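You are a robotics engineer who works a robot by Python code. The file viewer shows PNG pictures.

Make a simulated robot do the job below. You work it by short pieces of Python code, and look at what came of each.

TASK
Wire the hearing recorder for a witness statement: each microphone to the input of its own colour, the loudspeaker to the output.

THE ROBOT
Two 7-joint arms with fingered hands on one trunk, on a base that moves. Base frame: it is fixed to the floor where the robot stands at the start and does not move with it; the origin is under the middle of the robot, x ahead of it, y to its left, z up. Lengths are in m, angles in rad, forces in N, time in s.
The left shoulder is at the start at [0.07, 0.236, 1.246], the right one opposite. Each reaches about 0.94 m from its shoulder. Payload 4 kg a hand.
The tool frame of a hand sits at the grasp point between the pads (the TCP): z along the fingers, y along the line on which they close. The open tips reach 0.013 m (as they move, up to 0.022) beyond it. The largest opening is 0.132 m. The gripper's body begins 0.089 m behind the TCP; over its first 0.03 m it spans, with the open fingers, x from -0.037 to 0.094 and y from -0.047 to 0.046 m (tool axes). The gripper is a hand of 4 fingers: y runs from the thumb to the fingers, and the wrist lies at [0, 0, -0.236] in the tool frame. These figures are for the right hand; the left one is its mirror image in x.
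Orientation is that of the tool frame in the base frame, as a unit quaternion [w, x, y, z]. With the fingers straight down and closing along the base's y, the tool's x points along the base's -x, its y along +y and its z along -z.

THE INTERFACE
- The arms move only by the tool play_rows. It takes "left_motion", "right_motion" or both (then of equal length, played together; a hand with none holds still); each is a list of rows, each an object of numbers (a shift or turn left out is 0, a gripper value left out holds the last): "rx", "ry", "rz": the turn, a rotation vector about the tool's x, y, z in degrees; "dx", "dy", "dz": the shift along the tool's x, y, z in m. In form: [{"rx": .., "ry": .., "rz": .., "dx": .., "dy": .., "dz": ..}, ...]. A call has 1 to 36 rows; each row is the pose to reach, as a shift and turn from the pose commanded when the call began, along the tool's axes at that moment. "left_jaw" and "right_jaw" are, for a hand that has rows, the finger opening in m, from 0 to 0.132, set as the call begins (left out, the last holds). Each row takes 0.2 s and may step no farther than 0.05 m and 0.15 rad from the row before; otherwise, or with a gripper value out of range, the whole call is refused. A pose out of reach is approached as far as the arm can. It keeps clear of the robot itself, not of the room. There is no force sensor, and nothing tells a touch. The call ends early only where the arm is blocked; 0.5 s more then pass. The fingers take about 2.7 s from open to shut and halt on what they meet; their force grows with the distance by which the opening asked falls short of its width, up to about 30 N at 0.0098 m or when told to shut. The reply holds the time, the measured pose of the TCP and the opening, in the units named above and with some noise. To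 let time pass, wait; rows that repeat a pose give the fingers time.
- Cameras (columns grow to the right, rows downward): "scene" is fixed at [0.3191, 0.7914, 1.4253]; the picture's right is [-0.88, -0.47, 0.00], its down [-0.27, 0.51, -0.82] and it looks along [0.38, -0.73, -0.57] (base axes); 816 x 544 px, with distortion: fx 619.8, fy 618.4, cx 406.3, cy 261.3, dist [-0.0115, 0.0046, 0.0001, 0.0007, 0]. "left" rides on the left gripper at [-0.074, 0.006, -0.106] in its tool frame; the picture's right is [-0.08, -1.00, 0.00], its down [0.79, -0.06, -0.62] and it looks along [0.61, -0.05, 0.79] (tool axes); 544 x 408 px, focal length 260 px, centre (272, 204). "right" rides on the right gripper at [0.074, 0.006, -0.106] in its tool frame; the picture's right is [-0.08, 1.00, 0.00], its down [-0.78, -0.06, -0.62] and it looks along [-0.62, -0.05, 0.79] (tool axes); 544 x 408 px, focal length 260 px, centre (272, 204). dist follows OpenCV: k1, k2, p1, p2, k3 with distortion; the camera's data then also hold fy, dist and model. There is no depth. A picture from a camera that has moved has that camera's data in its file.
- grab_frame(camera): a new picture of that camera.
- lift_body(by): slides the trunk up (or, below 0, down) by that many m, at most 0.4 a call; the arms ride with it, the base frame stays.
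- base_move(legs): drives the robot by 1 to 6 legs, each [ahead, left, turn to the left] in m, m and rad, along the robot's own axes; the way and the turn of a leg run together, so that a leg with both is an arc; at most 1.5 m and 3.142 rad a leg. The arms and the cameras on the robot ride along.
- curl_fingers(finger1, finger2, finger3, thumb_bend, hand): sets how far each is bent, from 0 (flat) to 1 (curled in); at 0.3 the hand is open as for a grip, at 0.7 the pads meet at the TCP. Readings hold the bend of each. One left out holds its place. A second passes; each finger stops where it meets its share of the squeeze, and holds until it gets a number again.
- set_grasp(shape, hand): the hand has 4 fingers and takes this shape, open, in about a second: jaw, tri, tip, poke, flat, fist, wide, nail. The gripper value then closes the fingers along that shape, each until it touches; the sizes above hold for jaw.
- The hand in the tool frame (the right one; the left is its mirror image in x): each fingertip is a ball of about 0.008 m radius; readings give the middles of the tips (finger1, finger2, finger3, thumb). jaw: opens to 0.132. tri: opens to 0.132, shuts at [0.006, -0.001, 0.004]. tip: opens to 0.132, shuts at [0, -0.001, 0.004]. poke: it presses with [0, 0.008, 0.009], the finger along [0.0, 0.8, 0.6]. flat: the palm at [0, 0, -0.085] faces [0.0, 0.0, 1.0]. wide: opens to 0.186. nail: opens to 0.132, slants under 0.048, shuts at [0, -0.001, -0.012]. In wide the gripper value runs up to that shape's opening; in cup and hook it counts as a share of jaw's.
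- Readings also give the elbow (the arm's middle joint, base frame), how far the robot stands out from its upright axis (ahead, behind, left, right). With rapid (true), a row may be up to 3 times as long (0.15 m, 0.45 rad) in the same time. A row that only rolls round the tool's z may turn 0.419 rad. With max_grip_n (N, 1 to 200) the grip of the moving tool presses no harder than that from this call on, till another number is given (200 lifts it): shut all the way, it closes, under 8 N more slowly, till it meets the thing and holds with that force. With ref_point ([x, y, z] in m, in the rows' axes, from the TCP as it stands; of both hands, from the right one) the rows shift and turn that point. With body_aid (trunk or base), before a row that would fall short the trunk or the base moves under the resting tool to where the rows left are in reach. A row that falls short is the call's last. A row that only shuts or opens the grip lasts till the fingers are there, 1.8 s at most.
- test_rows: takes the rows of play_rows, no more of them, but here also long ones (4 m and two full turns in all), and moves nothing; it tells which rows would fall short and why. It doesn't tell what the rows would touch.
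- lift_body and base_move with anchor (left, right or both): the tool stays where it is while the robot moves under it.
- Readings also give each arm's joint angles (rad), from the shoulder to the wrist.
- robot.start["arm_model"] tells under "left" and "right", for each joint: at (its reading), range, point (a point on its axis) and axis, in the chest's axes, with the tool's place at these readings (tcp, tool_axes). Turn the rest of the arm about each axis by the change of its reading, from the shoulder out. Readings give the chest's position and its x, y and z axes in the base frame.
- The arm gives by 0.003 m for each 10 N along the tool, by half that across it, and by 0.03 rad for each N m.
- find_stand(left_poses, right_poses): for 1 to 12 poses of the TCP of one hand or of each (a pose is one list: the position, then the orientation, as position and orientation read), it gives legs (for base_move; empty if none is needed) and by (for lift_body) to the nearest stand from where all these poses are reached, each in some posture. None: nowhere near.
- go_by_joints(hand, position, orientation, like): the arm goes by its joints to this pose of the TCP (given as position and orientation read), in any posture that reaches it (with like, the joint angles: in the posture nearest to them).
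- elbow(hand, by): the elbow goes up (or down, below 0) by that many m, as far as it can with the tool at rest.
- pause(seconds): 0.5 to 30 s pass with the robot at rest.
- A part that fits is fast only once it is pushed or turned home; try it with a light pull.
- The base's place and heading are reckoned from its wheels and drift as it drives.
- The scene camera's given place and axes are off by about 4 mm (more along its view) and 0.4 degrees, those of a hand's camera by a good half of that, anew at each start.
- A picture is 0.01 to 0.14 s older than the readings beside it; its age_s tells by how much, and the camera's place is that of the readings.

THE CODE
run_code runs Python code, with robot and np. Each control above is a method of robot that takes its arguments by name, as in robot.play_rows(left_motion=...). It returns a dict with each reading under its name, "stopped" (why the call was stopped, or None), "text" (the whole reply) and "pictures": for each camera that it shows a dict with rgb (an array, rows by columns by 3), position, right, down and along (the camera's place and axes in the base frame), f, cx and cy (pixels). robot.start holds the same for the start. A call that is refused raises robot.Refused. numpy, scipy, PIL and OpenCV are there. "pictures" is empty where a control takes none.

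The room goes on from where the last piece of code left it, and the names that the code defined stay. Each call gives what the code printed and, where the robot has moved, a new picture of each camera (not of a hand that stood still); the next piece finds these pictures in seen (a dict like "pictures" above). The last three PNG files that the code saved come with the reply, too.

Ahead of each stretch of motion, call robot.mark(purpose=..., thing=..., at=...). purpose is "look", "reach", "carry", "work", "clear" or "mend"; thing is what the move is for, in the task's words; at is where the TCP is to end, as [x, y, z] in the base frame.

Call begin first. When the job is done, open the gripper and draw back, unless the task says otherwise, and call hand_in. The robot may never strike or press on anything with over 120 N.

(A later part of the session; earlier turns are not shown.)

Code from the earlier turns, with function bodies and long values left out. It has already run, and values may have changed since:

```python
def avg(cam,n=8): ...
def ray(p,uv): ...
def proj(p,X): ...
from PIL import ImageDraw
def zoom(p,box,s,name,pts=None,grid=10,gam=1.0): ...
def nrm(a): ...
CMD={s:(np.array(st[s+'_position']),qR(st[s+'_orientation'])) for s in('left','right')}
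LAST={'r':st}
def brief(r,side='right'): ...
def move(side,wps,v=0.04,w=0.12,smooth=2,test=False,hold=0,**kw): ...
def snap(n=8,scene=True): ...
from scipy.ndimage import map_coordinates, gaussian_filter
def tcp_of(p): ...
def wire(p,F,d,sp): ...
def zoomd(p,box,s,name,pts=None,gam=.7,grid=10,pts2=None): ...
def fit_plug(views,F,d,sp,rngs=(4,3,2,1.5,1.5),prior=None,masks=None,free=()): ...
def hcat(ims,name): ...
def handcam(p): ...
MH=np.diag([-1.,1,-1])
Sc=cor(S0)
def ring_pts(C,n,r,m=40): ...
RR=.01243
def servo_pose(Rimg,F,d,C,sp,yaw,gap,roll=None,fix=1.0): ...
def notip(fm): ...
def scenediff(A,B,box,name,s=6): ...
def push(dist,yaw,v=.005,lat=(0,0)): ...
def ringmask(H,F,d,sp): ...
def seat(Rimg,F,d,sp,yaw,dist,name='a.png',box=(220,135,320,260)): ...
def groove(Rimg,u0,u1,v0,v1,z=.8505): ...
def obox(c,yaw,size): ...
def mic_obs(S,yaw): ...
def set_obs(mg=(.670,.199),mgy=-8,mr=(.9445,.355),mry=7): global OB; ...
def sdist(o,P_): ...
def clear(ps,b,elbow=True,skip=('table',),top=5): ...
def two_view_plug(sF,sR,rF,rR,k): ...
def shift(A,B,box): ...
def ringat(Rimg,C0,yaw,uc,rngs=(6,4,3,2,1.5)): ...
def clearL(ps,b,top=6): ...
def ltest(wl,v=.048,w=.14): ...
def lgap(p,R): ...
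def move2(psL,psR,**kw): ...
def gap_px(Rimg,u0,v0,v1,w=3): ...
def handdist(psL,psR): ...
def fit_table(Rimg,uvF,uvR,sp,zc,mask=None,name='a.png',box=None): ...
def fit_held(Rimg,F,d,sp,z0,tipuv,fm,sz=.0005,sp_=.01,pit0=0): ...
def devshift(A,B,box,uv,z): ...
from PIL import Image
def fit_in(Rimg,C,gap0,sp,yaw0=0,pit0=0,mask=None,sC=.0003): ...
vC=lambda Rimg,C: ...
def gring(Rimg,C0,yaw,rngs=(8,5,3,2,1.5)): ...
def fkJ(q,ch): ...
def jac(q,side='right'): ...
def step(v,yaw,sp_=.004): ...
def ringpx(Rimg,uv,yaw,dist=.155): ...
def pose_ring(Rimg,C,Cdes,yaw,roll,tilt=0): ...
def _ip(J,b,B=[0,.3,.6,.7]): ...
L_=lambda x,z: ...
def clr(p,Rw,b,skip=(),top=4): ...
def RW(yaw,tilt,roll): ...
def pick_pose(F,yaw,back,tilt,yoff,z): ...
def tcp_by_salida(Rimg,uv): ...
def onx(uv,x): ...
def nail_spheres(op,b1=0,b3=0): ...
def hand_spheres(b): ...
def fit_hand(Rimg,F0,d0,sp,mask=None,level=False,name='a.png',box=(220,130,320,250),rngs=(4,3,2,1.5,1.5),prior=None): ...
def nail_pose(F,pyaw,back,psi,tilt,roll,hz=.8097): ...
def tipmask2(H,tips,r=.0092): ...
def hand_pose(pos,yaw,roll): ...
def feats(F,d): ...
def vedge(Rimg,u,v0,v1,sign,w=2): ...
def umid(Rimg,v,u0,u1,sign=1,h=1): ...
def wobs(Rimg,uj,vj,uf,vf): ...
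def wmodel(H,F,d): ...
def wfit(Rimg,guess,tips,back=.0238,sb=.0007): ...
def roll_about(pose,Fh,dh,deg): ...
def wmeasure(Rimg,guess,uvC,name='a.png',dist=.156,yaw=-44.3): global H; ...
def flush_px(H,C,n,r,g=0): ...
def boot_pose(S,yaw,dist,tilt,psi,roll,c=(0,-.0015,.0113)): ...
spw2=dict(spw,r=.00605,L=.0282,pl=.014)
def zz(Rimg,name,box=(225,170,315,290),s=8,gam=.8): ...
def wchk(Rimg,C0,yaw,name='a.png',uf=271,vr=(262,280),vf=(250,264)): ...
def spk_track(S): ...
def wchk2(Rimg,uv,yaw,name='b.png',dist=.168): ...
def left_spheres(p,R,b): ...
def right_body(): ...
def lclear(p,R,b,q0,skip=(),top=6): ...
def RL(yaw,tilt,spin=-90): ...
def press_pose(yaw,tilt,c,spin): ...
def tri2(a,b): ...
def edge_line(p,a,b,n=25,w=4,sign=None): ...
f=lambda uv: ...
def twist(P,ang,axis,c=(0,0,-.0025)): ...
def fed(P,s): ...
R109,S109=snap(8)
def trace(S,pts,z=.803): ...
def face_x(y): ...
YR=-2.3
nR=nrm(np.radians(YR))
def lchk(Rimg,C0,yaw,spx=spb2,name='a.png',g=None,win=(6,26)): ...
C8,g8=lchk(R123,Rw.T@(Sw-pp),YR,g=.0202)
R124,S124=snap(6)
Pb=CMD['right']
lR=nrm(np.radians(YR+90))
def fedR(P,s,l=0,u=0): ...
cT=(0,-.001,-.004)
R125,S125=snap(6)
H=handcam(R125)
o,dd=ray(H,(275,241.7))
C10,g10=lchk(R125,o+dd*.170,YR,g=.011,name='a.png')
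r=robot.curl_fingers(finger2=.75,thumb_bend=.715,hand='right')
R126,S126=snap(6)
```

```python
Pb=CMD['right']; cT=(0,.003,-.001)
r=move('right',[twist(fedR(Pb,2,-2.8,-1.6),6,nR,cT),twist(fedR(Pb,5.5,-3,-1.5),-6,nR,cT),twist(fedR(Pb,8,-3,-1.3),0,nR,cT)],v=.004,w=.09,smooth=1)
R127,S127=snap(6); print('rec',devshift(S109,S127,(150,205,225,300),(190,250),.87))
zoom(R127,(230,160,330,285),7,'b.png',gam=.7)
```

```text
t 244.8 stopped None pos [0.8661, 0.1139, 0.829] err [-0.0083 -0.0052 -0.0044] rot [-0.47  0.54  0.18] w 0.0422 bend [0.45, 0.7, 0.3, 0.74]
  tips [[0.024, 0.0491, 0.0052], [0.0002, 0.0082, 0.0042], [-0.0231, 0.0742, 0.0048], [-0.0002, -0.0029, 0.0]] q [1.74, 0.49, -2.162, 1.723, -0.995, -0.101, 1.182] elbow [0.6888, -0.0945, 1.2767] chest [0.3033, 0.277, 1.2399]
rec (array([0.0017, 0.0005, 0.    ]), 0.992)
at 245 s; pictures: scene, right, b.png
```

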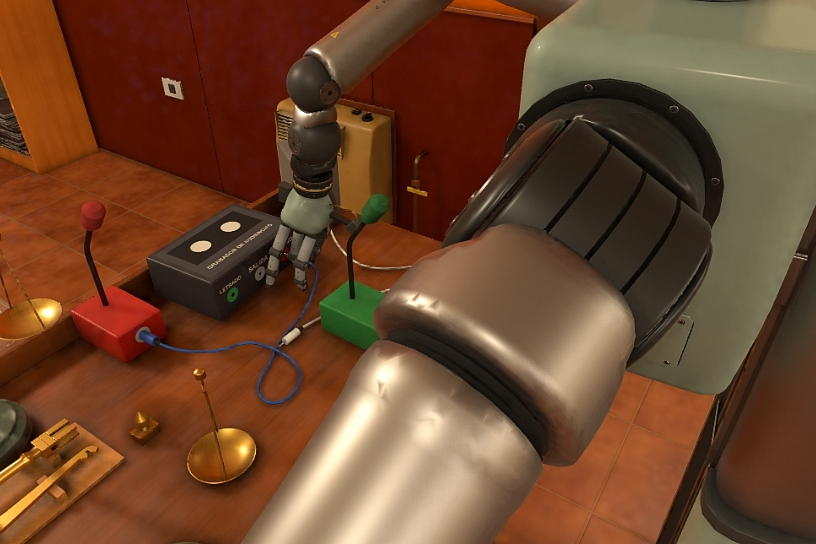

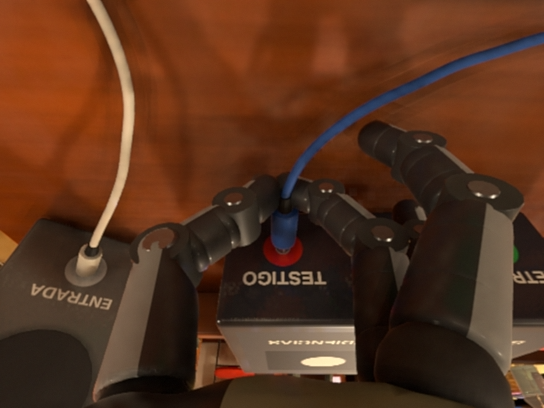

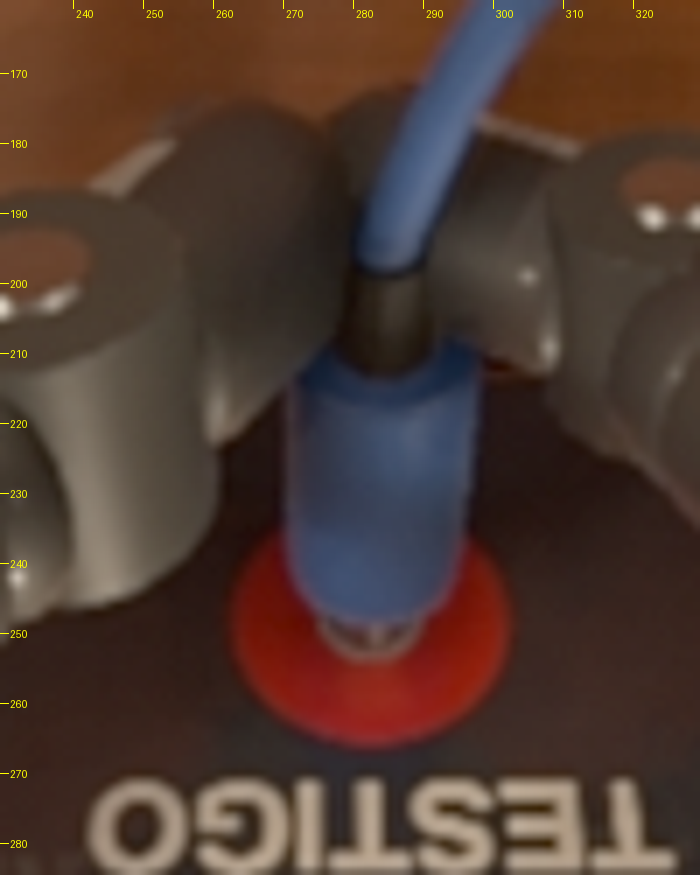

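```python
H=handcam(R127); o,dd=ray(H,(282.5,249)); C12,g12=lchk(R127,o+dd*.167,YR,g=.011,name='a.png')
robot.mark(purpose='mend',thing="red microphone's plug, grip anew behind its barrel",at=list(map(float,Pb[0])))
P_=fedR(Pb,-1.5,-1.5,-1.5)
r=move('right',[P_],v=.012)
r=robot.curl_fingers(finger2=.635,thumb_bend=.635,hand='right'); LAST['r']=r; brief(r)
R128,S128=snap(6); print('rec',devshift(S109,S128,(150,205,225,300),(190,250),.87))
zoom(R128,(230,160,330,285),7,'b.png',gam=.7)
```

```text
ring [ 0.0475  0.0035 -0.0061] rms 0.05 n 29
   world [0.9138 0.1187 0.8284] err [-0.0084 -0.0053 -0.0075]
C [ 0.0475  0.0035 -0.0061] axis at x=0 [0.     0.0068 0.0026] dist 0.04844267987072102
t 245.3 stopped None pos [0.8645, 0.1146, 0.8273] err [-0.0005 -0.0064 -0.0059] rot [-0.21  0.19 -0.14] w 0.0423 bend [0.45, 0.71, 0.3, 0.74]
  tips [[0.024, 0.0491, 0.0052], [0.0004, 0.0065, 0.0042], [-0.0231, 0.0742, 0.0048], [-0.0002, -0.0029, 0.0]] q [1.742, 0.499, -2.157, 1.749, -0.997, -0.122, 1.201] elbow [0.6926, -0.1004, 1.2791] chest [0.3067, 0.2779, 1.2393]
t 246.2 stopped None pos [0.8654, 0.119, 0.8337] err [ 0.0004 -0.002   0.0005] rot [ 0.   -0.15  0.11] w 0.061 bend [0.45, 0.63, 0.3, 0.61]
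  tips [[0.024, 0.0491, 0.0052], [0.0003, 0.0213, 0.005], [-0.0231, 0.0742, 0.0048], [-0.0001, -0.0229, 0.0029]] q [1.747, 0.499, -2.152, 1.752, -0.998, -0.12, 1.201] elbow [0.692, -0.0999, 1.2788] chest [0.3057, 0.2782, 1.2411]
rec (array([0.0017, 0.0005, 0.    ]), 0.996)
at 246 s; pictures: scene, right, a.png, b.png
```

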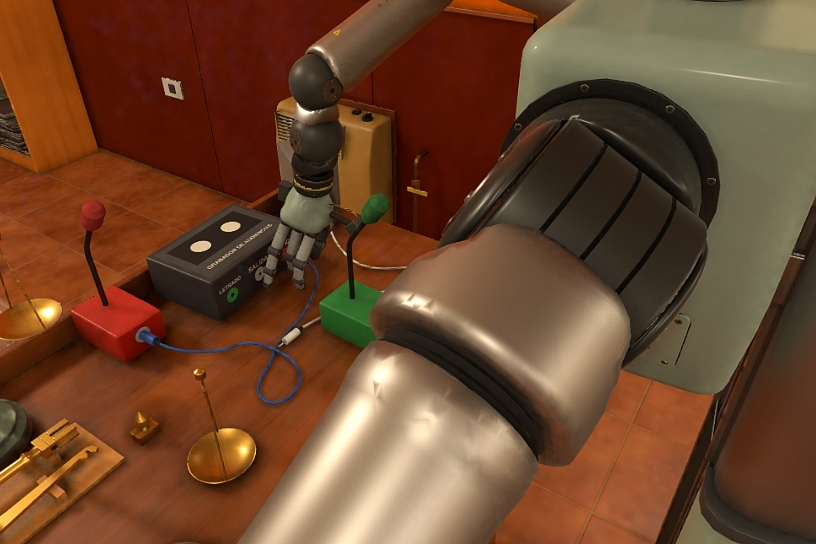

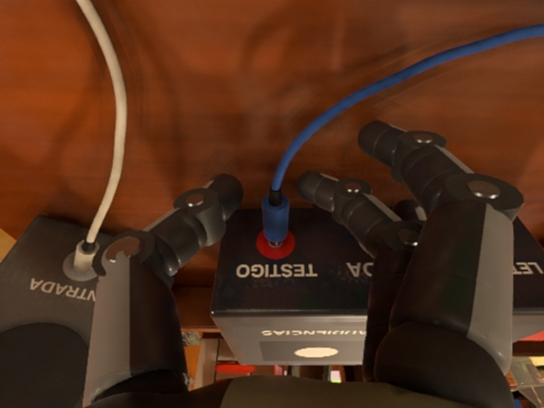

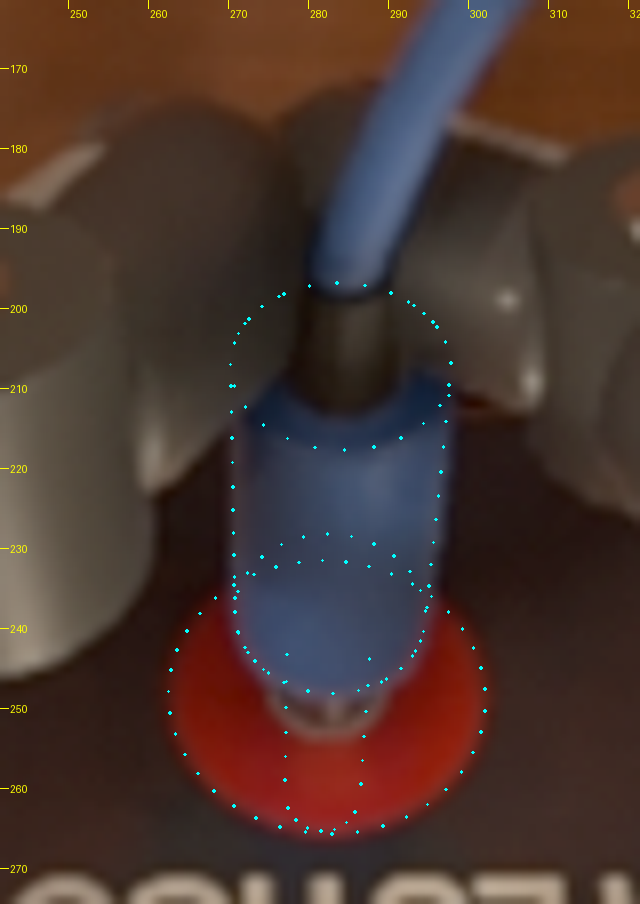

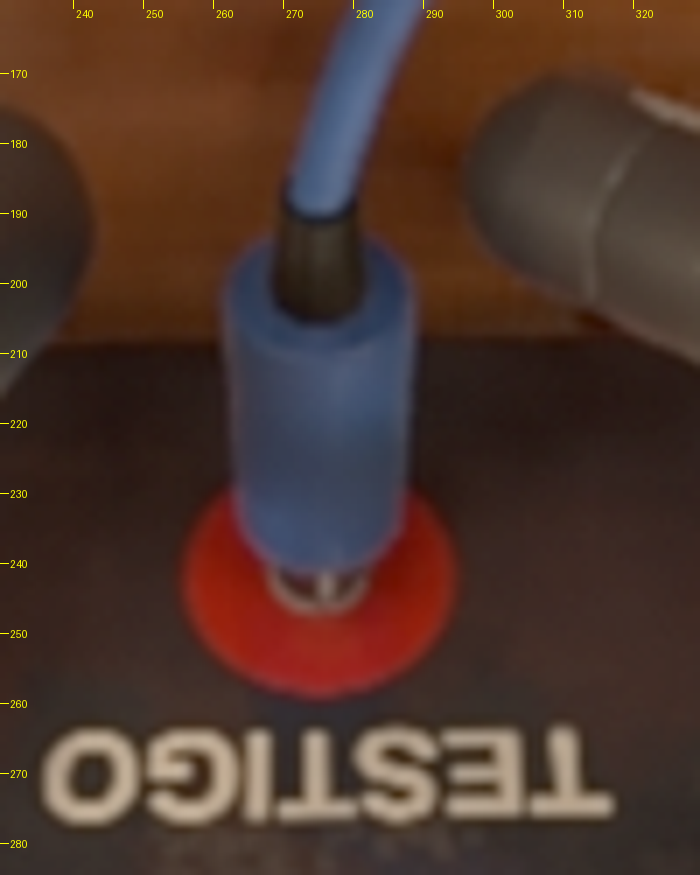

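```python
H=handcam(R128); o,dd=ray(H,(275.2,242.2)); C13,g13=lchk(R128,o+dd*.17,YR,g=.011,name='a.png')
p,R=CMD['right']; Sw=p+(R@MH)@C13
pp,Rw=boot_pose(Sw,YR,.0484,11,3.8,0,c=(0,.0005,-.005)); print(pp-p)
r=move('right',[(pp,Rw@MH)],v=.012,w=.10)
R129,S129=snap(6); C14,g14=lchk(R129,Rw.T@(Sw-pp),YR,g=.011,name='b.png')
```

```text
ring [ 0.0469 -0.0009 -0.0114] rms 0.08 n 29
   world [0.9129 0.1196 0.8294] err [-0.0003 -0.0016 -0.0017]
C [ 0.0469 -0.0009 -0.0114] axis at x=0 [ 0.      0.0022 -0.0021] dist 0.047909239141015504
[-0.0011  0.0017  0.0027]
t 246.6 stopped None pos [0.8639, 0.1213, 0.8363] err [ 0.     -0.0014  0.0004] rot [ 0.   -0.15  0.11] w 0.0593 bend [0.45, 0.63, 0.3, 0.63]
  tips [[0.024, 0.0491, 0.0052], [0.0, 0.0191, 0.0051], [-0.0231, 0.0742, 0.0048], [0.0002, -0.022, 0.0034]] q [1.752, 0.497, -2.147, 1.758, -1.005, -0.119, 1.21] elbow [0.6866, -0.0975, 1.283] chest [0.3055, 0.2783, 1.2411]
ring [ 0.0473 -0.003  -0.0151] rms 0.07 n 28
   world [0.9125 0.1202 0.8304] err [-0.0008 -0.0007  0.0002]
C [ 0.0473 -0.003  -0.0151] axis at x=0 [ 0.      0.0002 -0.0058] dist 0.048339791454494616
at 247 s; pictures: scene, right, a.png, b.png
```

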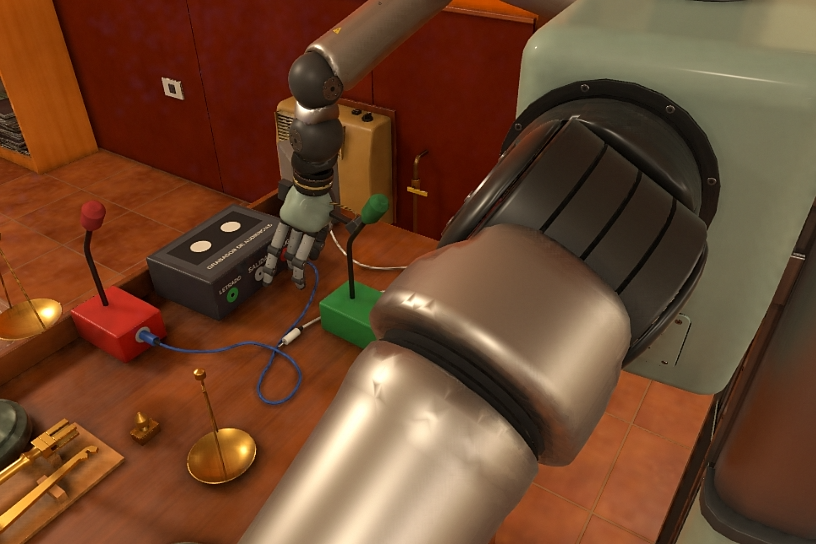

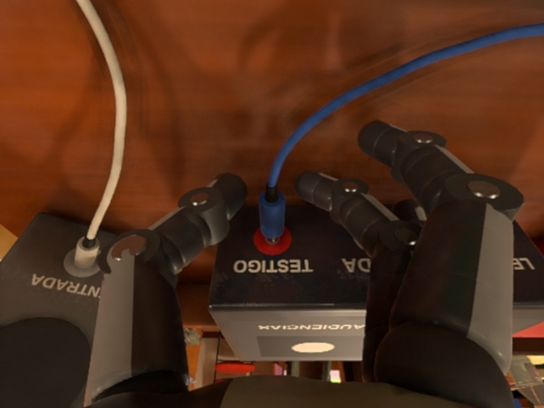

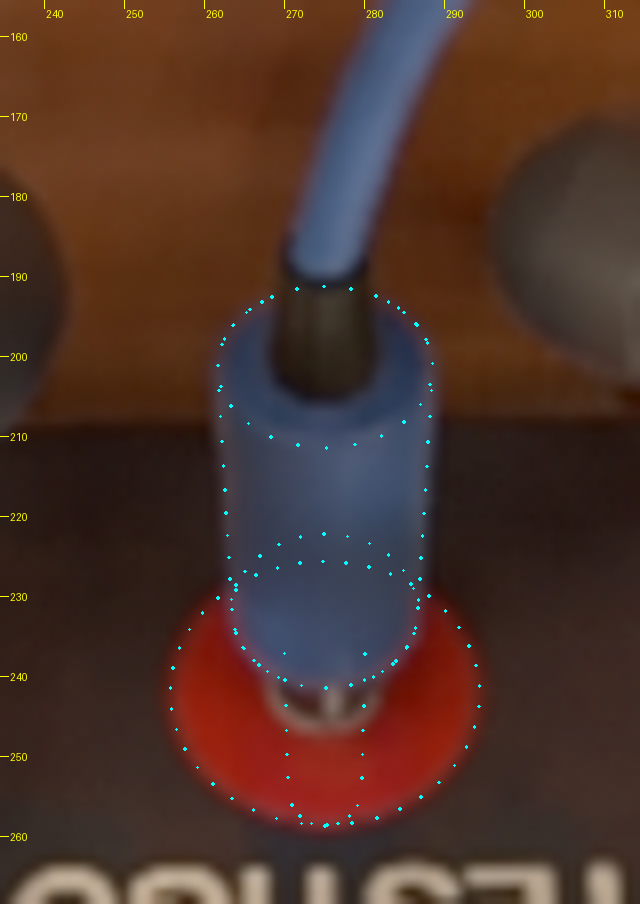

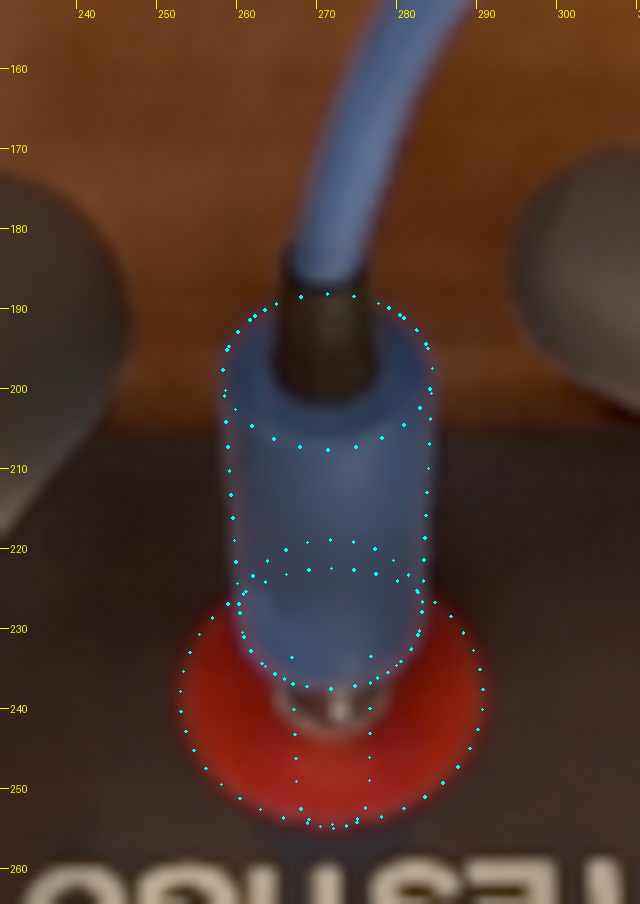

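```python
r=robot.curl_fingers(finger2=.738,thumb_bend=.706,hand='right'); LAST['r']=r; brief(r)
R130,S130=snap(6); C15,g15=lchk(R130,C14,YR,g=.011,name='b.png')
```

```text
t 247.8 stopped None pos [0.8634, 0.1209, 0.8359] err [-0.0005 -0.0018 -0.    ] rot [ 0.   -0.15  0.11] w 0.0492 bend [0.45, 0.7, 0.3, 0.7]
  tips [[0.024, 0.0491, 0.0052], [0.0, 0.0091, 0.0052], [-0.0231, 0.0742, 0.0048], [-0.0001, -0.0103, 0.0044]] q [1.752, 0.497, -2.149, 1.758, -1.005, -0.119, 1.21] elbow [0.6866, -0.0975, 1.283] chest [0.3054, 0.2781, 1.2411]
ring [ 0.0481 -0.0025 -0.015 ] rms 0.07 n 28
   world [0.9127 0.1202 0.8303] err [-0.0013 -0.0012 -0.0002]
C [ 0.0481 -0.0025 -0.015 ] axis at x=0 [ 0.      0.0007 -0.0056] dist 0.04913337416911868
at 248 s; pictures: scene, right, b.png
```

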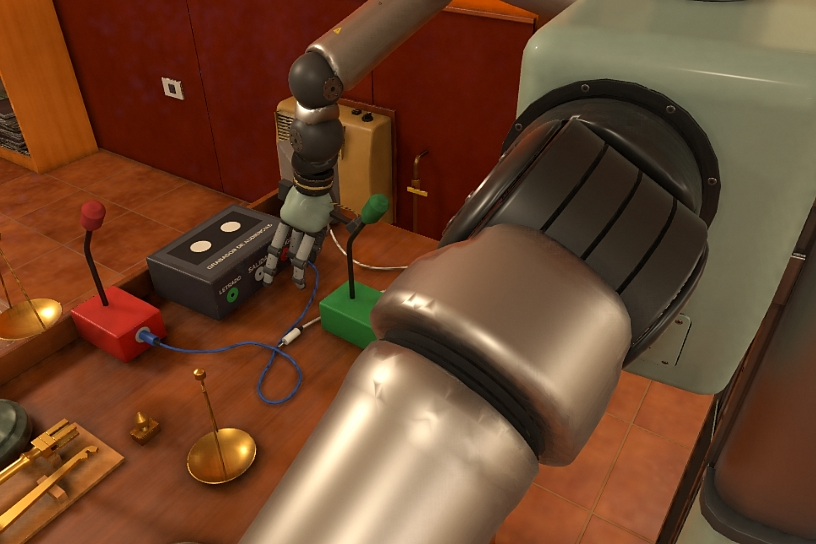

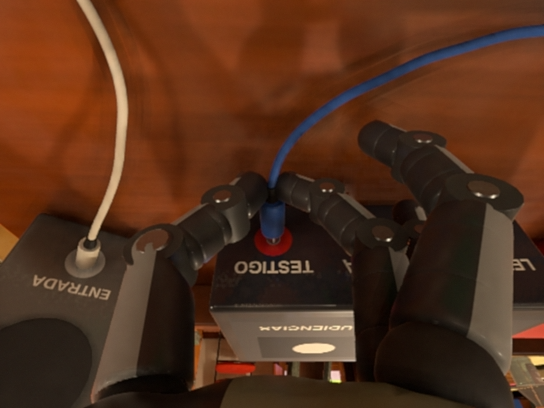

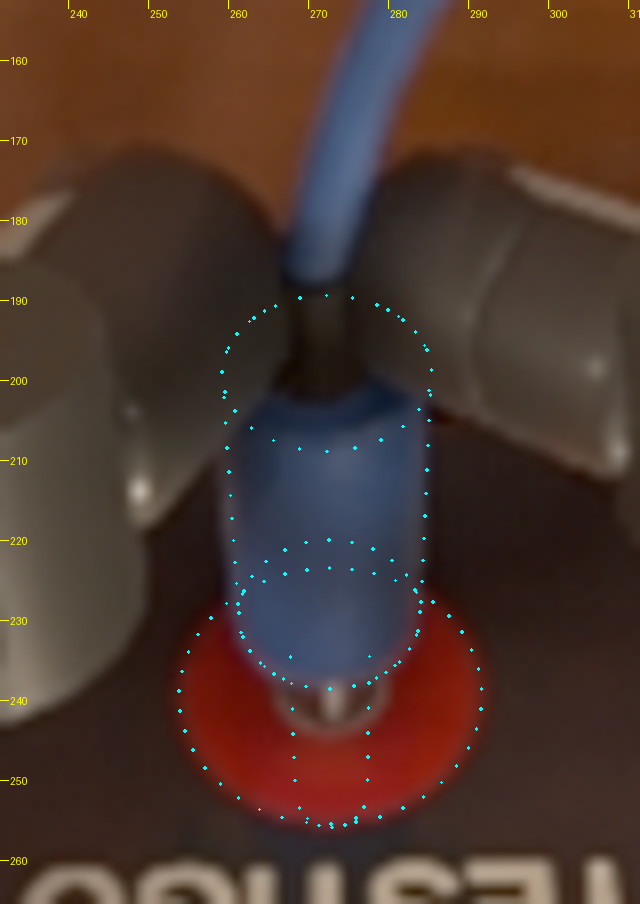

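```python
robot.mark(purpose='work',thing="red microphone's plug, push it home in the red input",at=list(map(float,CMD['right'][0]+nR*.012)))
Pb=CMD['right']; cT=(0,.0005,-.0052)
r=move('right',[twist(fedR(Pb,3.5,.6,.2),6,nR,cT),twist(fedR(Pb,7,1.0,.4),-6,nR,cT),twist(fedR(Pb,9,1.1,.4),0,nR,cT)],v=.004,w=.09,smooth=1)
R131,S131=snap(6); print('rec',devshift(S109,S131,(150,205,225,300),(190,250),.87))
zoom(R131,(230,160,330,285),7,'b.png',gam=.7)
```

```text
t 249.3 stopped None pos [0.8704, 0.1219, 0.835] err [-0.0025 -0.0015 -0.0013] rot [ 0.01  0.43 -0.01] w 0.0498 bend [0.45, 0.7, 0.3, 0.7]
  tips [[0.024, 0.0491, 0.0052], [0.0003, 0.0084, 0.0053], [-0.0231, 0.0742, 0.0048], [-0.0003, -0.0105, 0.0048]] q [1.751, 0.482, -2.15, 1.724, -1.004, -0.094, 1.197] elbow [0.6934, -0.0952, 1.278] chest [0.3045, 0.2793, 1.2394]
rec (array([0.0017, 0.0005, 0.    ]), 0.996)
at 249 s; pictures: scene, right, b.png
```

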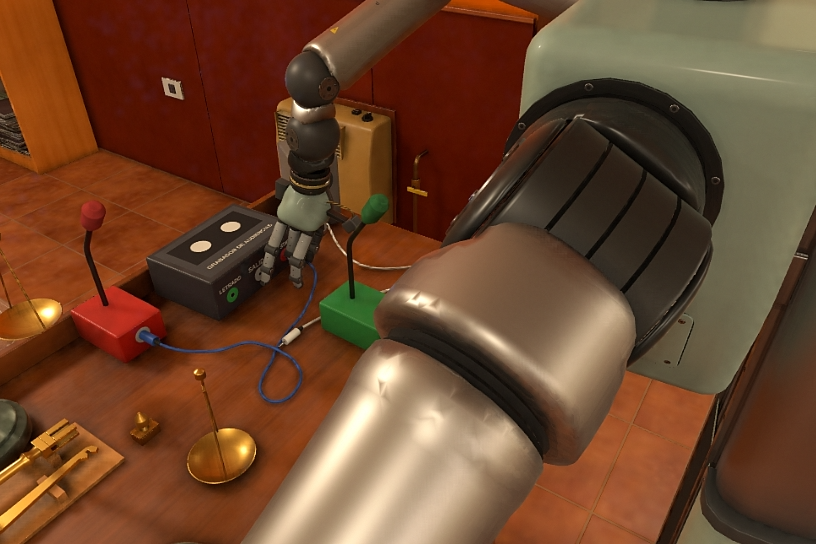

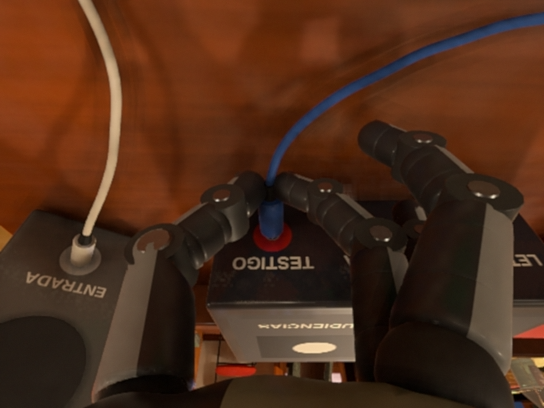

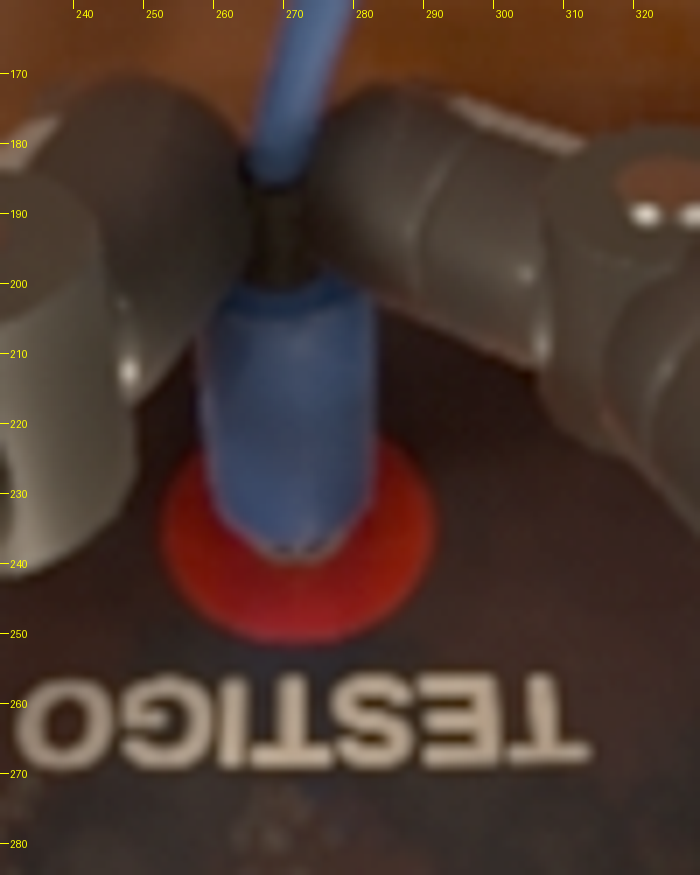

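```python
H=handcam(R131); o,dd=ray(H,(272,234.8)); C16,g16=lchk(R131,o+dd*.168,YR,g=.006,name='a.png')
Pb=CMD['right']
r=move('right',[twist(fedR(Pb,3,0,-.2),6,nR,cT),twist(fedR(Pb,6,.1,-.3),-6,nR,cT),twist(fedR(Pb,7.5,.2,-.3),0,nR,cT)],v=.004,w=.09,smooth=1)
R132,S132=snap(6); print('rec',devshift(S109,S132,(150,205,225,300),(190,250),.87))
zoom(R132,(230,160,330,285),7,'b.png',gam=.7)
```

```text
ring [ 0.0428 -0.0026 -0.0137] rms 0.06 n 29
   world [0.9129 0.12   0.8286] err [-0.0047 -0.0018 -0.0021]
C [ 0.0428 -0.0026 -0.0137] axis at x=0 [ 0.      0.0001 -0.0057] dist 0.043617814225883324
t 250.7 stopped None pos [0.875, 0.1195, 0.8347] err [-0.0054 -0.0038 -0.0013] rot [-0.3   0.42 -0.38] w 0.048 bend [0.45, 0.69, 0.3, 0.69]
  tips [[0.024, 0.0491, 0.0052], [-0.0008, 0.009, 0.0047], [-0.0231, 0.0742, 0.0048], [0.0002, -0.0104, 0.0017]] q [1.74, 0.473, -2.154, 1.689, -0.997, -0.086, 1.183] elbow [0.6936, -0.0892, 1.2798] chest [0.304, 0.2779, 1.243]
rec (array([0.0017, 0.0005, 0.    ]), 0.996)
at 251 s; pictures: scene, right, a.png, b.png
```

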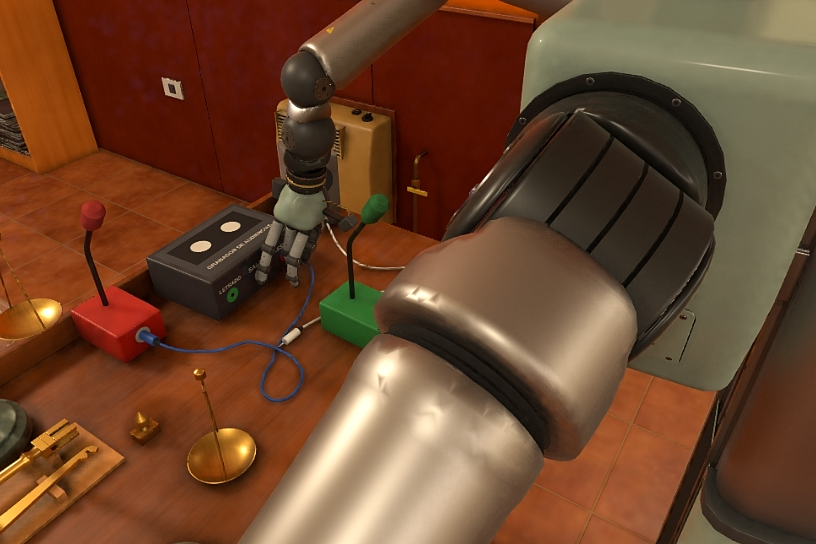

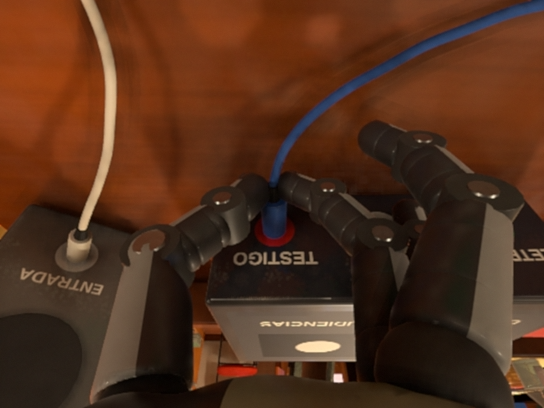

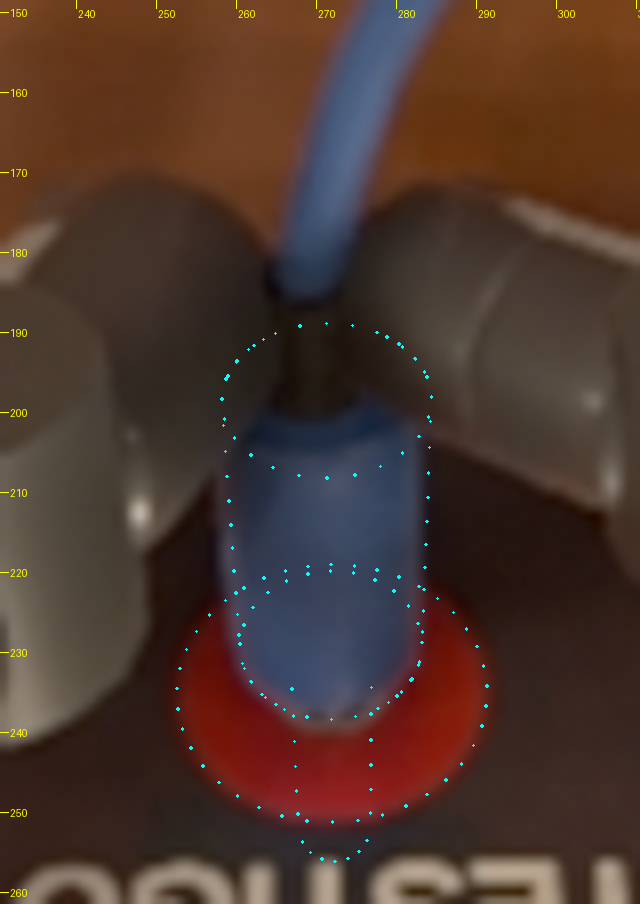

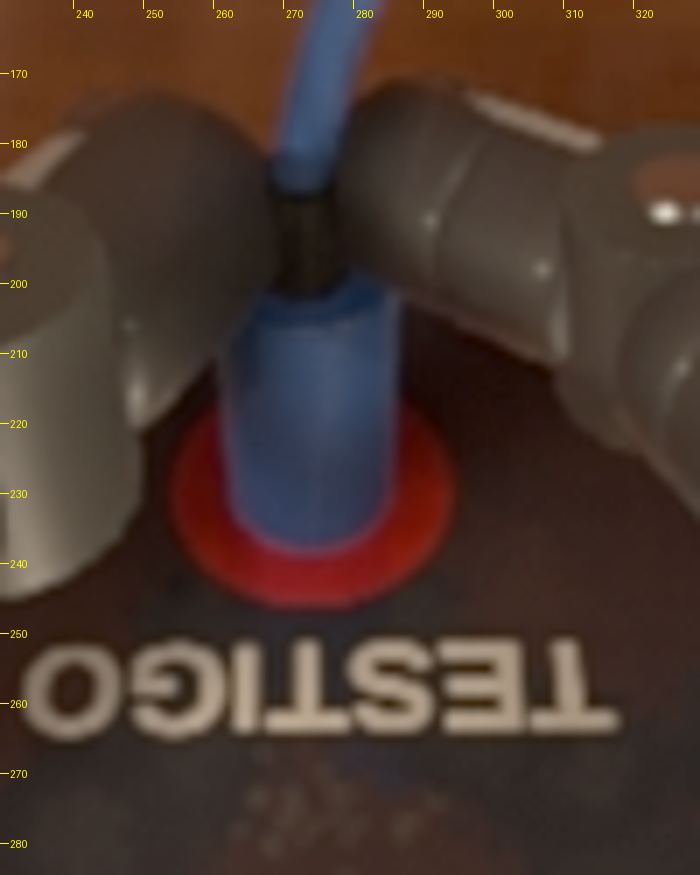

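```python
H=handcam(R132); o,dd=ray(H,(274.3,230.3)); C17,g17=lchk(R132,o+dd*.164,YR,g=.0,name='a.png')
def cgap(Rimg,C,yaw,r_,ch=(1,0,-1)):
    H=handcam(Rimg); t,R=tcp_of(Rimg); n=(R@MH).T@nrm(np.radians(yaw)); uc=int(round(proj(H,C)[0])); vb=proj(H,ring_pts(C,n,RR)[0])[:,1].max()
    I=(Rimg['rgb'].astype(float)[:,uc-3:uc+3].mean(1))@np.array(ch,float); vs=np.arange(vb-20,vb-3,.05); g=map_coordinates(gaussian_filter(I,.4),[vs],order=3); dg=g[20:]-g[:-20]; v=vs[10:-10][dg.argmax()]
    gs=np.linspace(-.003,.02,231); gg=gs[np.argmin([abs(flush_px(H,C,n,r_,x)-(vb-v)) for x in gs])]
    print('px',round(vb-v,2),'flush',round(flush_px(H,C,n,r_),2),'gap mm',round(gg*1e3,1)); return gg
cgap(R132,C17,YR,.0071); cgap(R131,C16,YR,.0071); cgap(R130,C15,YR,.0071)
```

```text
ring [ 0.0363 -0.0009 -0.0118] rms 0.06 n 29
   world [0.9141 0.1203 0.8291] err [-0.0042 -0.0027 -0.0019]
C [ 0.0363 -0.0009 -0.0118] axis at x=0 [ 0.      0.0013 -0.005 ] dist 0.03697973546630845
px 7.85 flush 7.6 gap mm 0.3
px 12.05 flush 7.45 gap mm 5.1
px 17.65 flush 7.38 gap mm 11.9
at 251 s; pictures: a.png
```

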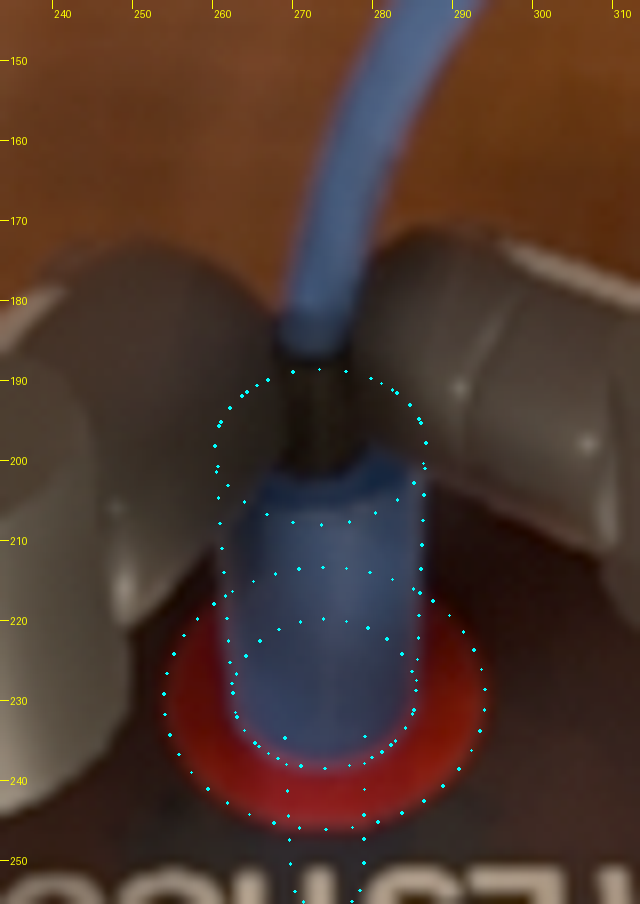

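```python
Pb=CMD['right']
r=move('right',[twist(fedR(Pb,2,.5,.1),5,nR,cT),twist(fedR(Pb,2,.5,.1),0,nR,cT)],v=.004,w=.09,smooth=1)
R133,S133=snap(8); print('rec',devshift(S109,S133,(150,205,225,300),(190,250),.87))
C18,g18=lchk(R133,C17,YR,g=.0,name='a.png'); cgap(R133,C18,YR,.0071)
zoom(S133,(130,230,400,430),5,'b.png',gam=.7,grid=20)
```

```text
t 251.6 stopped None pos [0.8763, 0.1211, 0.8367] err [-0.0061 -0.0026  0.0006] rot [-0.11  0.43 -0.02] w 0.051 bend [0.45, 0.7, 0.3, 0.7]
  tips [[0.024, 0.0491, 0.0052], [-0.0002, 0.0082, 0.0051], [-0.0231, 0.0742, 0.0048], [0.0, -0.0126, 0.0055]] q [1.738, 0.475, -2.147, 1.684, -1.0, -0.08, 1.173] elbow [0.6915, -0.0905, 1.2797] chest [0.3027, 0.2807, 1.2433]
rec (array([0.0018, 0.0006, 0.    ]), 0.994)
ring [ 0.0379 -0.0035 -0.0152] rms 0.05 n 25
   world [0.9149 0.118  0.8287] err [-0.0076 -0.003   0.0005]
C [ 0.0379 -0.0035 -0.0152] axis at x=0 [ 0.     -0.0011 -0.0081] dist 0.038648247637313324
px 8.6 flush 7.37 gap mm 1.3
at 252 s; pictures: scene, a.png, b.png
```

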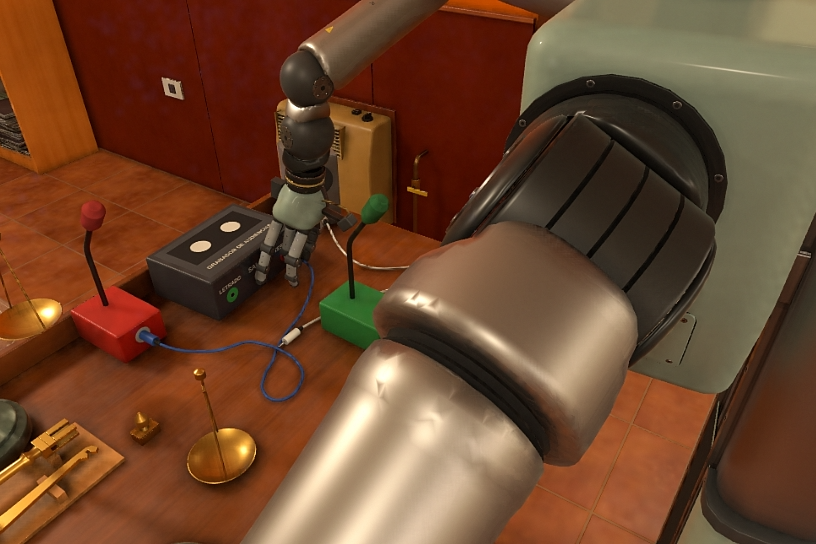

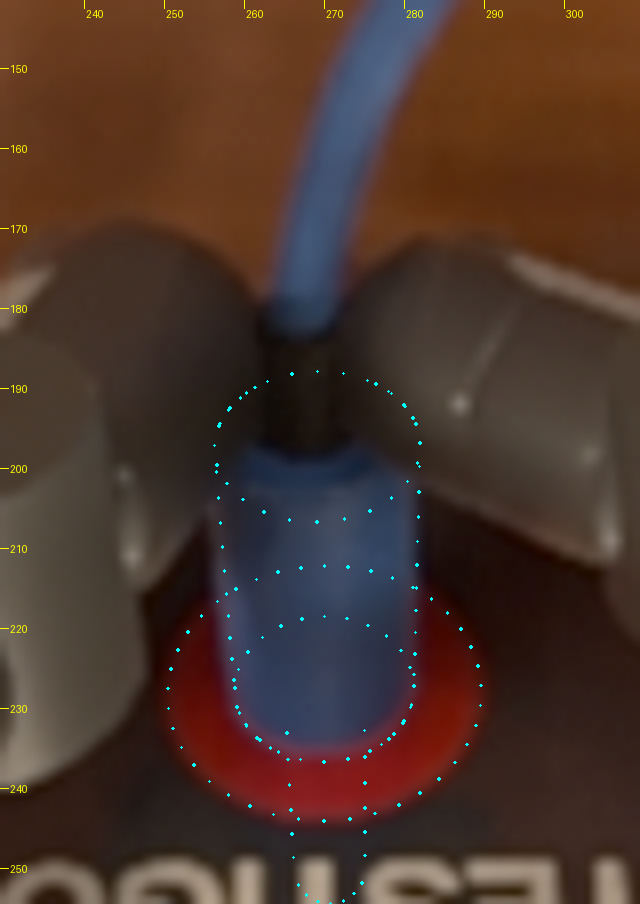

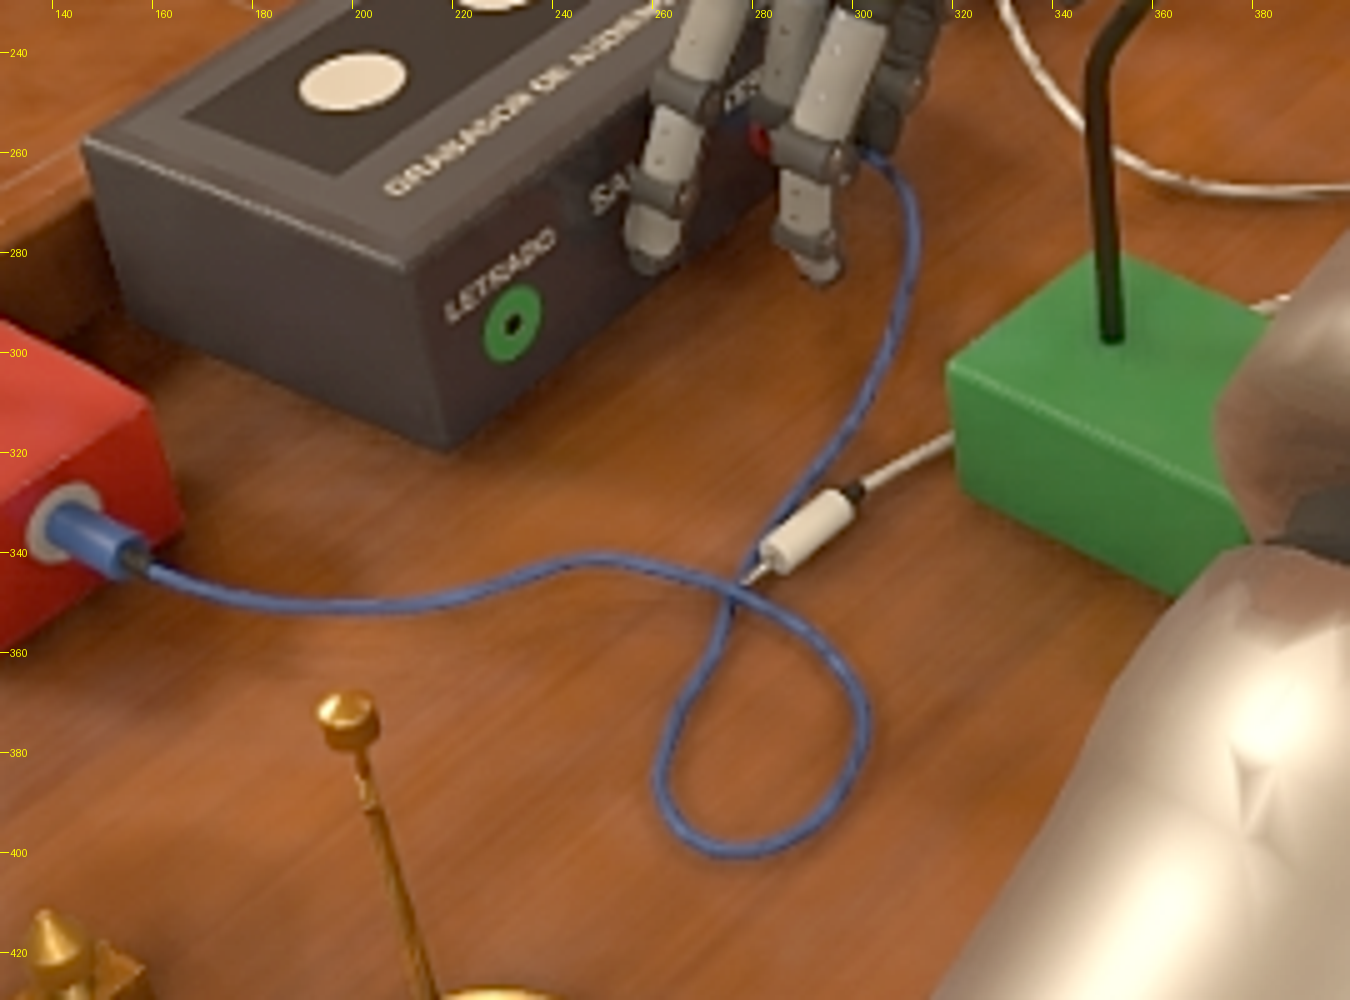

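```python
robot.mark(purpose='clear',thing="red microphone's plug",at=list(map(float,CMD['right'][0]-nR*.007)))
r=move('right',[fedR(CMD['right'],-6.2,-1.2,-1.2)],v=.012)
r=robot.curl_fingers(finger2=.62,thumb_bend=.62,hand='right'); LAST['r']=r; brief(r)
R134,S134=snap(8); print('rec',devshift(S109,S134,(150,205,225,300),(190,250),.87))
H=handcam(R134); o,dd=ray(H,(272,229)); C19,g19=lchk(R134,o+dd*.166,YR,g=.0,name='a.png'); cgap(R134,C19,YR,.0071)
```

```text
t 252.2 stopped None pos [0.8761, 0.1209, 0.8351] err [-0.0001 -0.0019  0.0002] rot [ 0.01  0.08 -0.  ] w 0.0497 bend [0.45, 0.7, 0.3, 0.7]
  tips [[0.024, 0.0491, 0.0052], [-0.0002, 0.0082, 0.0051], [-0.0231, 0.0742, 0.0048], [0.0001, -0.011, 0.0049]] q [1.738, 0.483, -2.145, 1.703, -0.998, -0.098, 1.18] elbow [0.6948, -0.0909, 1.2786] chest [0.3062, 0.2785, 1.2431]
t 253.1 stopped None pos [0.8769, 0.1213, 0.8353] err [ 0.0007 -0.0015  0.0004] rot [ 0.13 -0.03  0.01] w 0.0621 bend [0.45, 0.62, 0.3, 0.62]
  tips [[0.024, 0.0491, 0.0052], [0.0003, 0.0214, 0.005], [-0.0231, 0.0742, 0.0048], [0.0002, -0.0239, 0.0045]] q [1.737, 0.485, -2.147, 1.702, -0.995, -0.099, 1.175] elbow [0.6948, -0.0951, 1.2788] chest [0.3058, 0.2792, 1.2441]
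rec (array([0.0018, 0.0006, 0.    ]), 0.994)
ring [ 0.0355 -0.0019 -0.0111] rms 0.06 n 29
   world [0.9121 0.12   0.8299] err [-0.0011 -0.0018 -0.0008]
C [ 0.0355 -0.0019 -0.0111] axis at x=0 [ 0.      0.0005 -0.0042] dist 0.036246939028054204
px 8.6 flush 7.69 gap mm 1.0
at 253 s; pictures: scene, right, a.png
```

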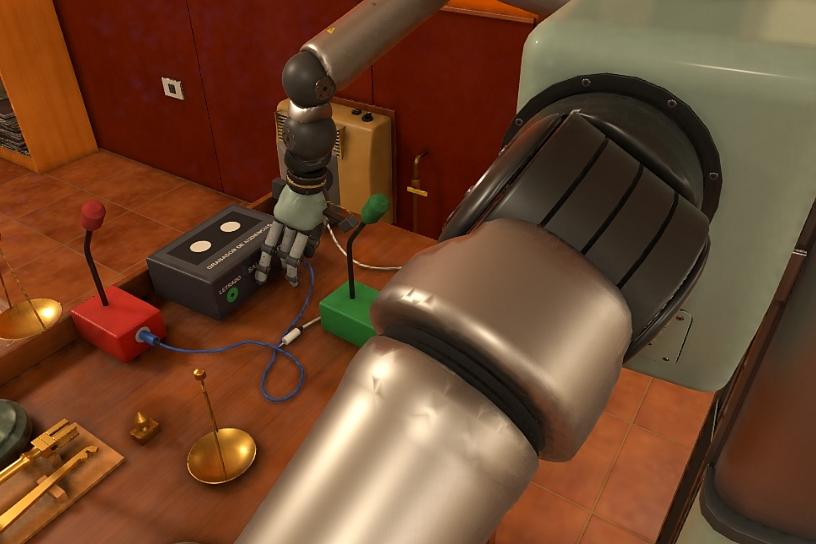

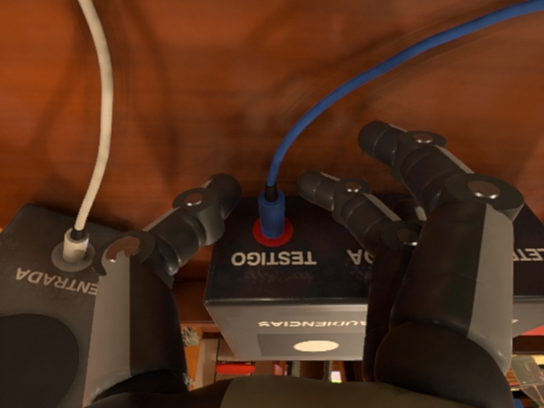

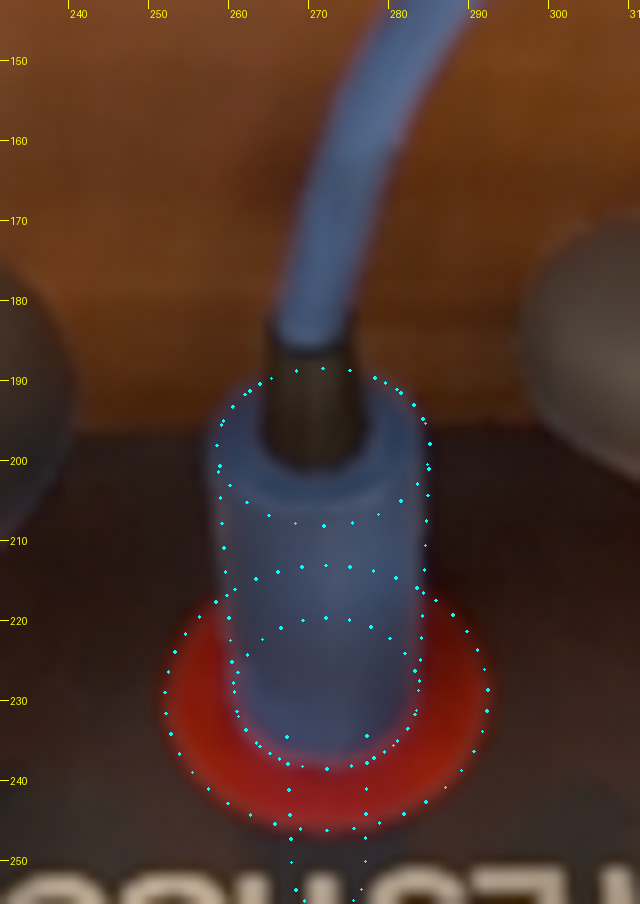

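```python
ims=[]
for k in ('R63','R64','R65','R66','R67','R68'):
    im=Image.fromarray((255*(globals()[k]['rgb']/255.)**.7).astype(np.uint8)).crop((235,150,315,270)).resize((320,480),Image.BICUBIC); ImageDraw.Draw(im).text((5,5),k,fill=(0,255,255)); ims.append(im)
hcat(ims,'a.png')
Sx=dict(Sc); Sx['rgb']=avg('scene',12)['rgb']
Fw2_,dw2,_,E=fit_plug([Sx],np.array([.801,.2746,.8066]),nrm(np.radians(85)),spw2,rngs=(3,2,1.5),prior=lambda F,d:np.array([(F[2]-.8066)/.0003,d[2]/.004]))
zoomd(Sx,(255,305,325,370),14,'b.png',wire(Sx,Fw2_,dw2,spw2))
print('blue1',trace(Sx,[(311,285),(305,303),(297,318),(290,327),(285,333),(279.5,341),(276,348),(272,361),(262,381),(277,400),(302,376)]))
print('blue2',trace(Sx,[(290,356),(275,347),(262,343),(248,341),(225,348)],.807))
```

```text
F [0.8027 0.2757 0.8066] yaw 67.21 pitch 0.0 rms 0.24 {}
blue1 [[0.844 0.141 0.803]
 [0.825 0.184 0.803]
 [0.815 0.221 0.803]
 [0.811 0.243 0.803]
 [0.81  0.257 0.803]
 [0.806 0.275 0.803]
 [0.802 0.29  0.803]
 [0.79  0.314 0.803]
 [0.778 0.351 0.803]
 [0.739 0.369 0.803]
 [0.735 0.318 0.803]]
blue2 [[0.771 0.297 0.807]
 [0.801 0.292 0.807]
 [0.823 0.294 0.807]
 [0.844 0.3   0.807]
 [0.863 0.327 0.807]]
at 253 s; pictures: a.png, b.png
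```

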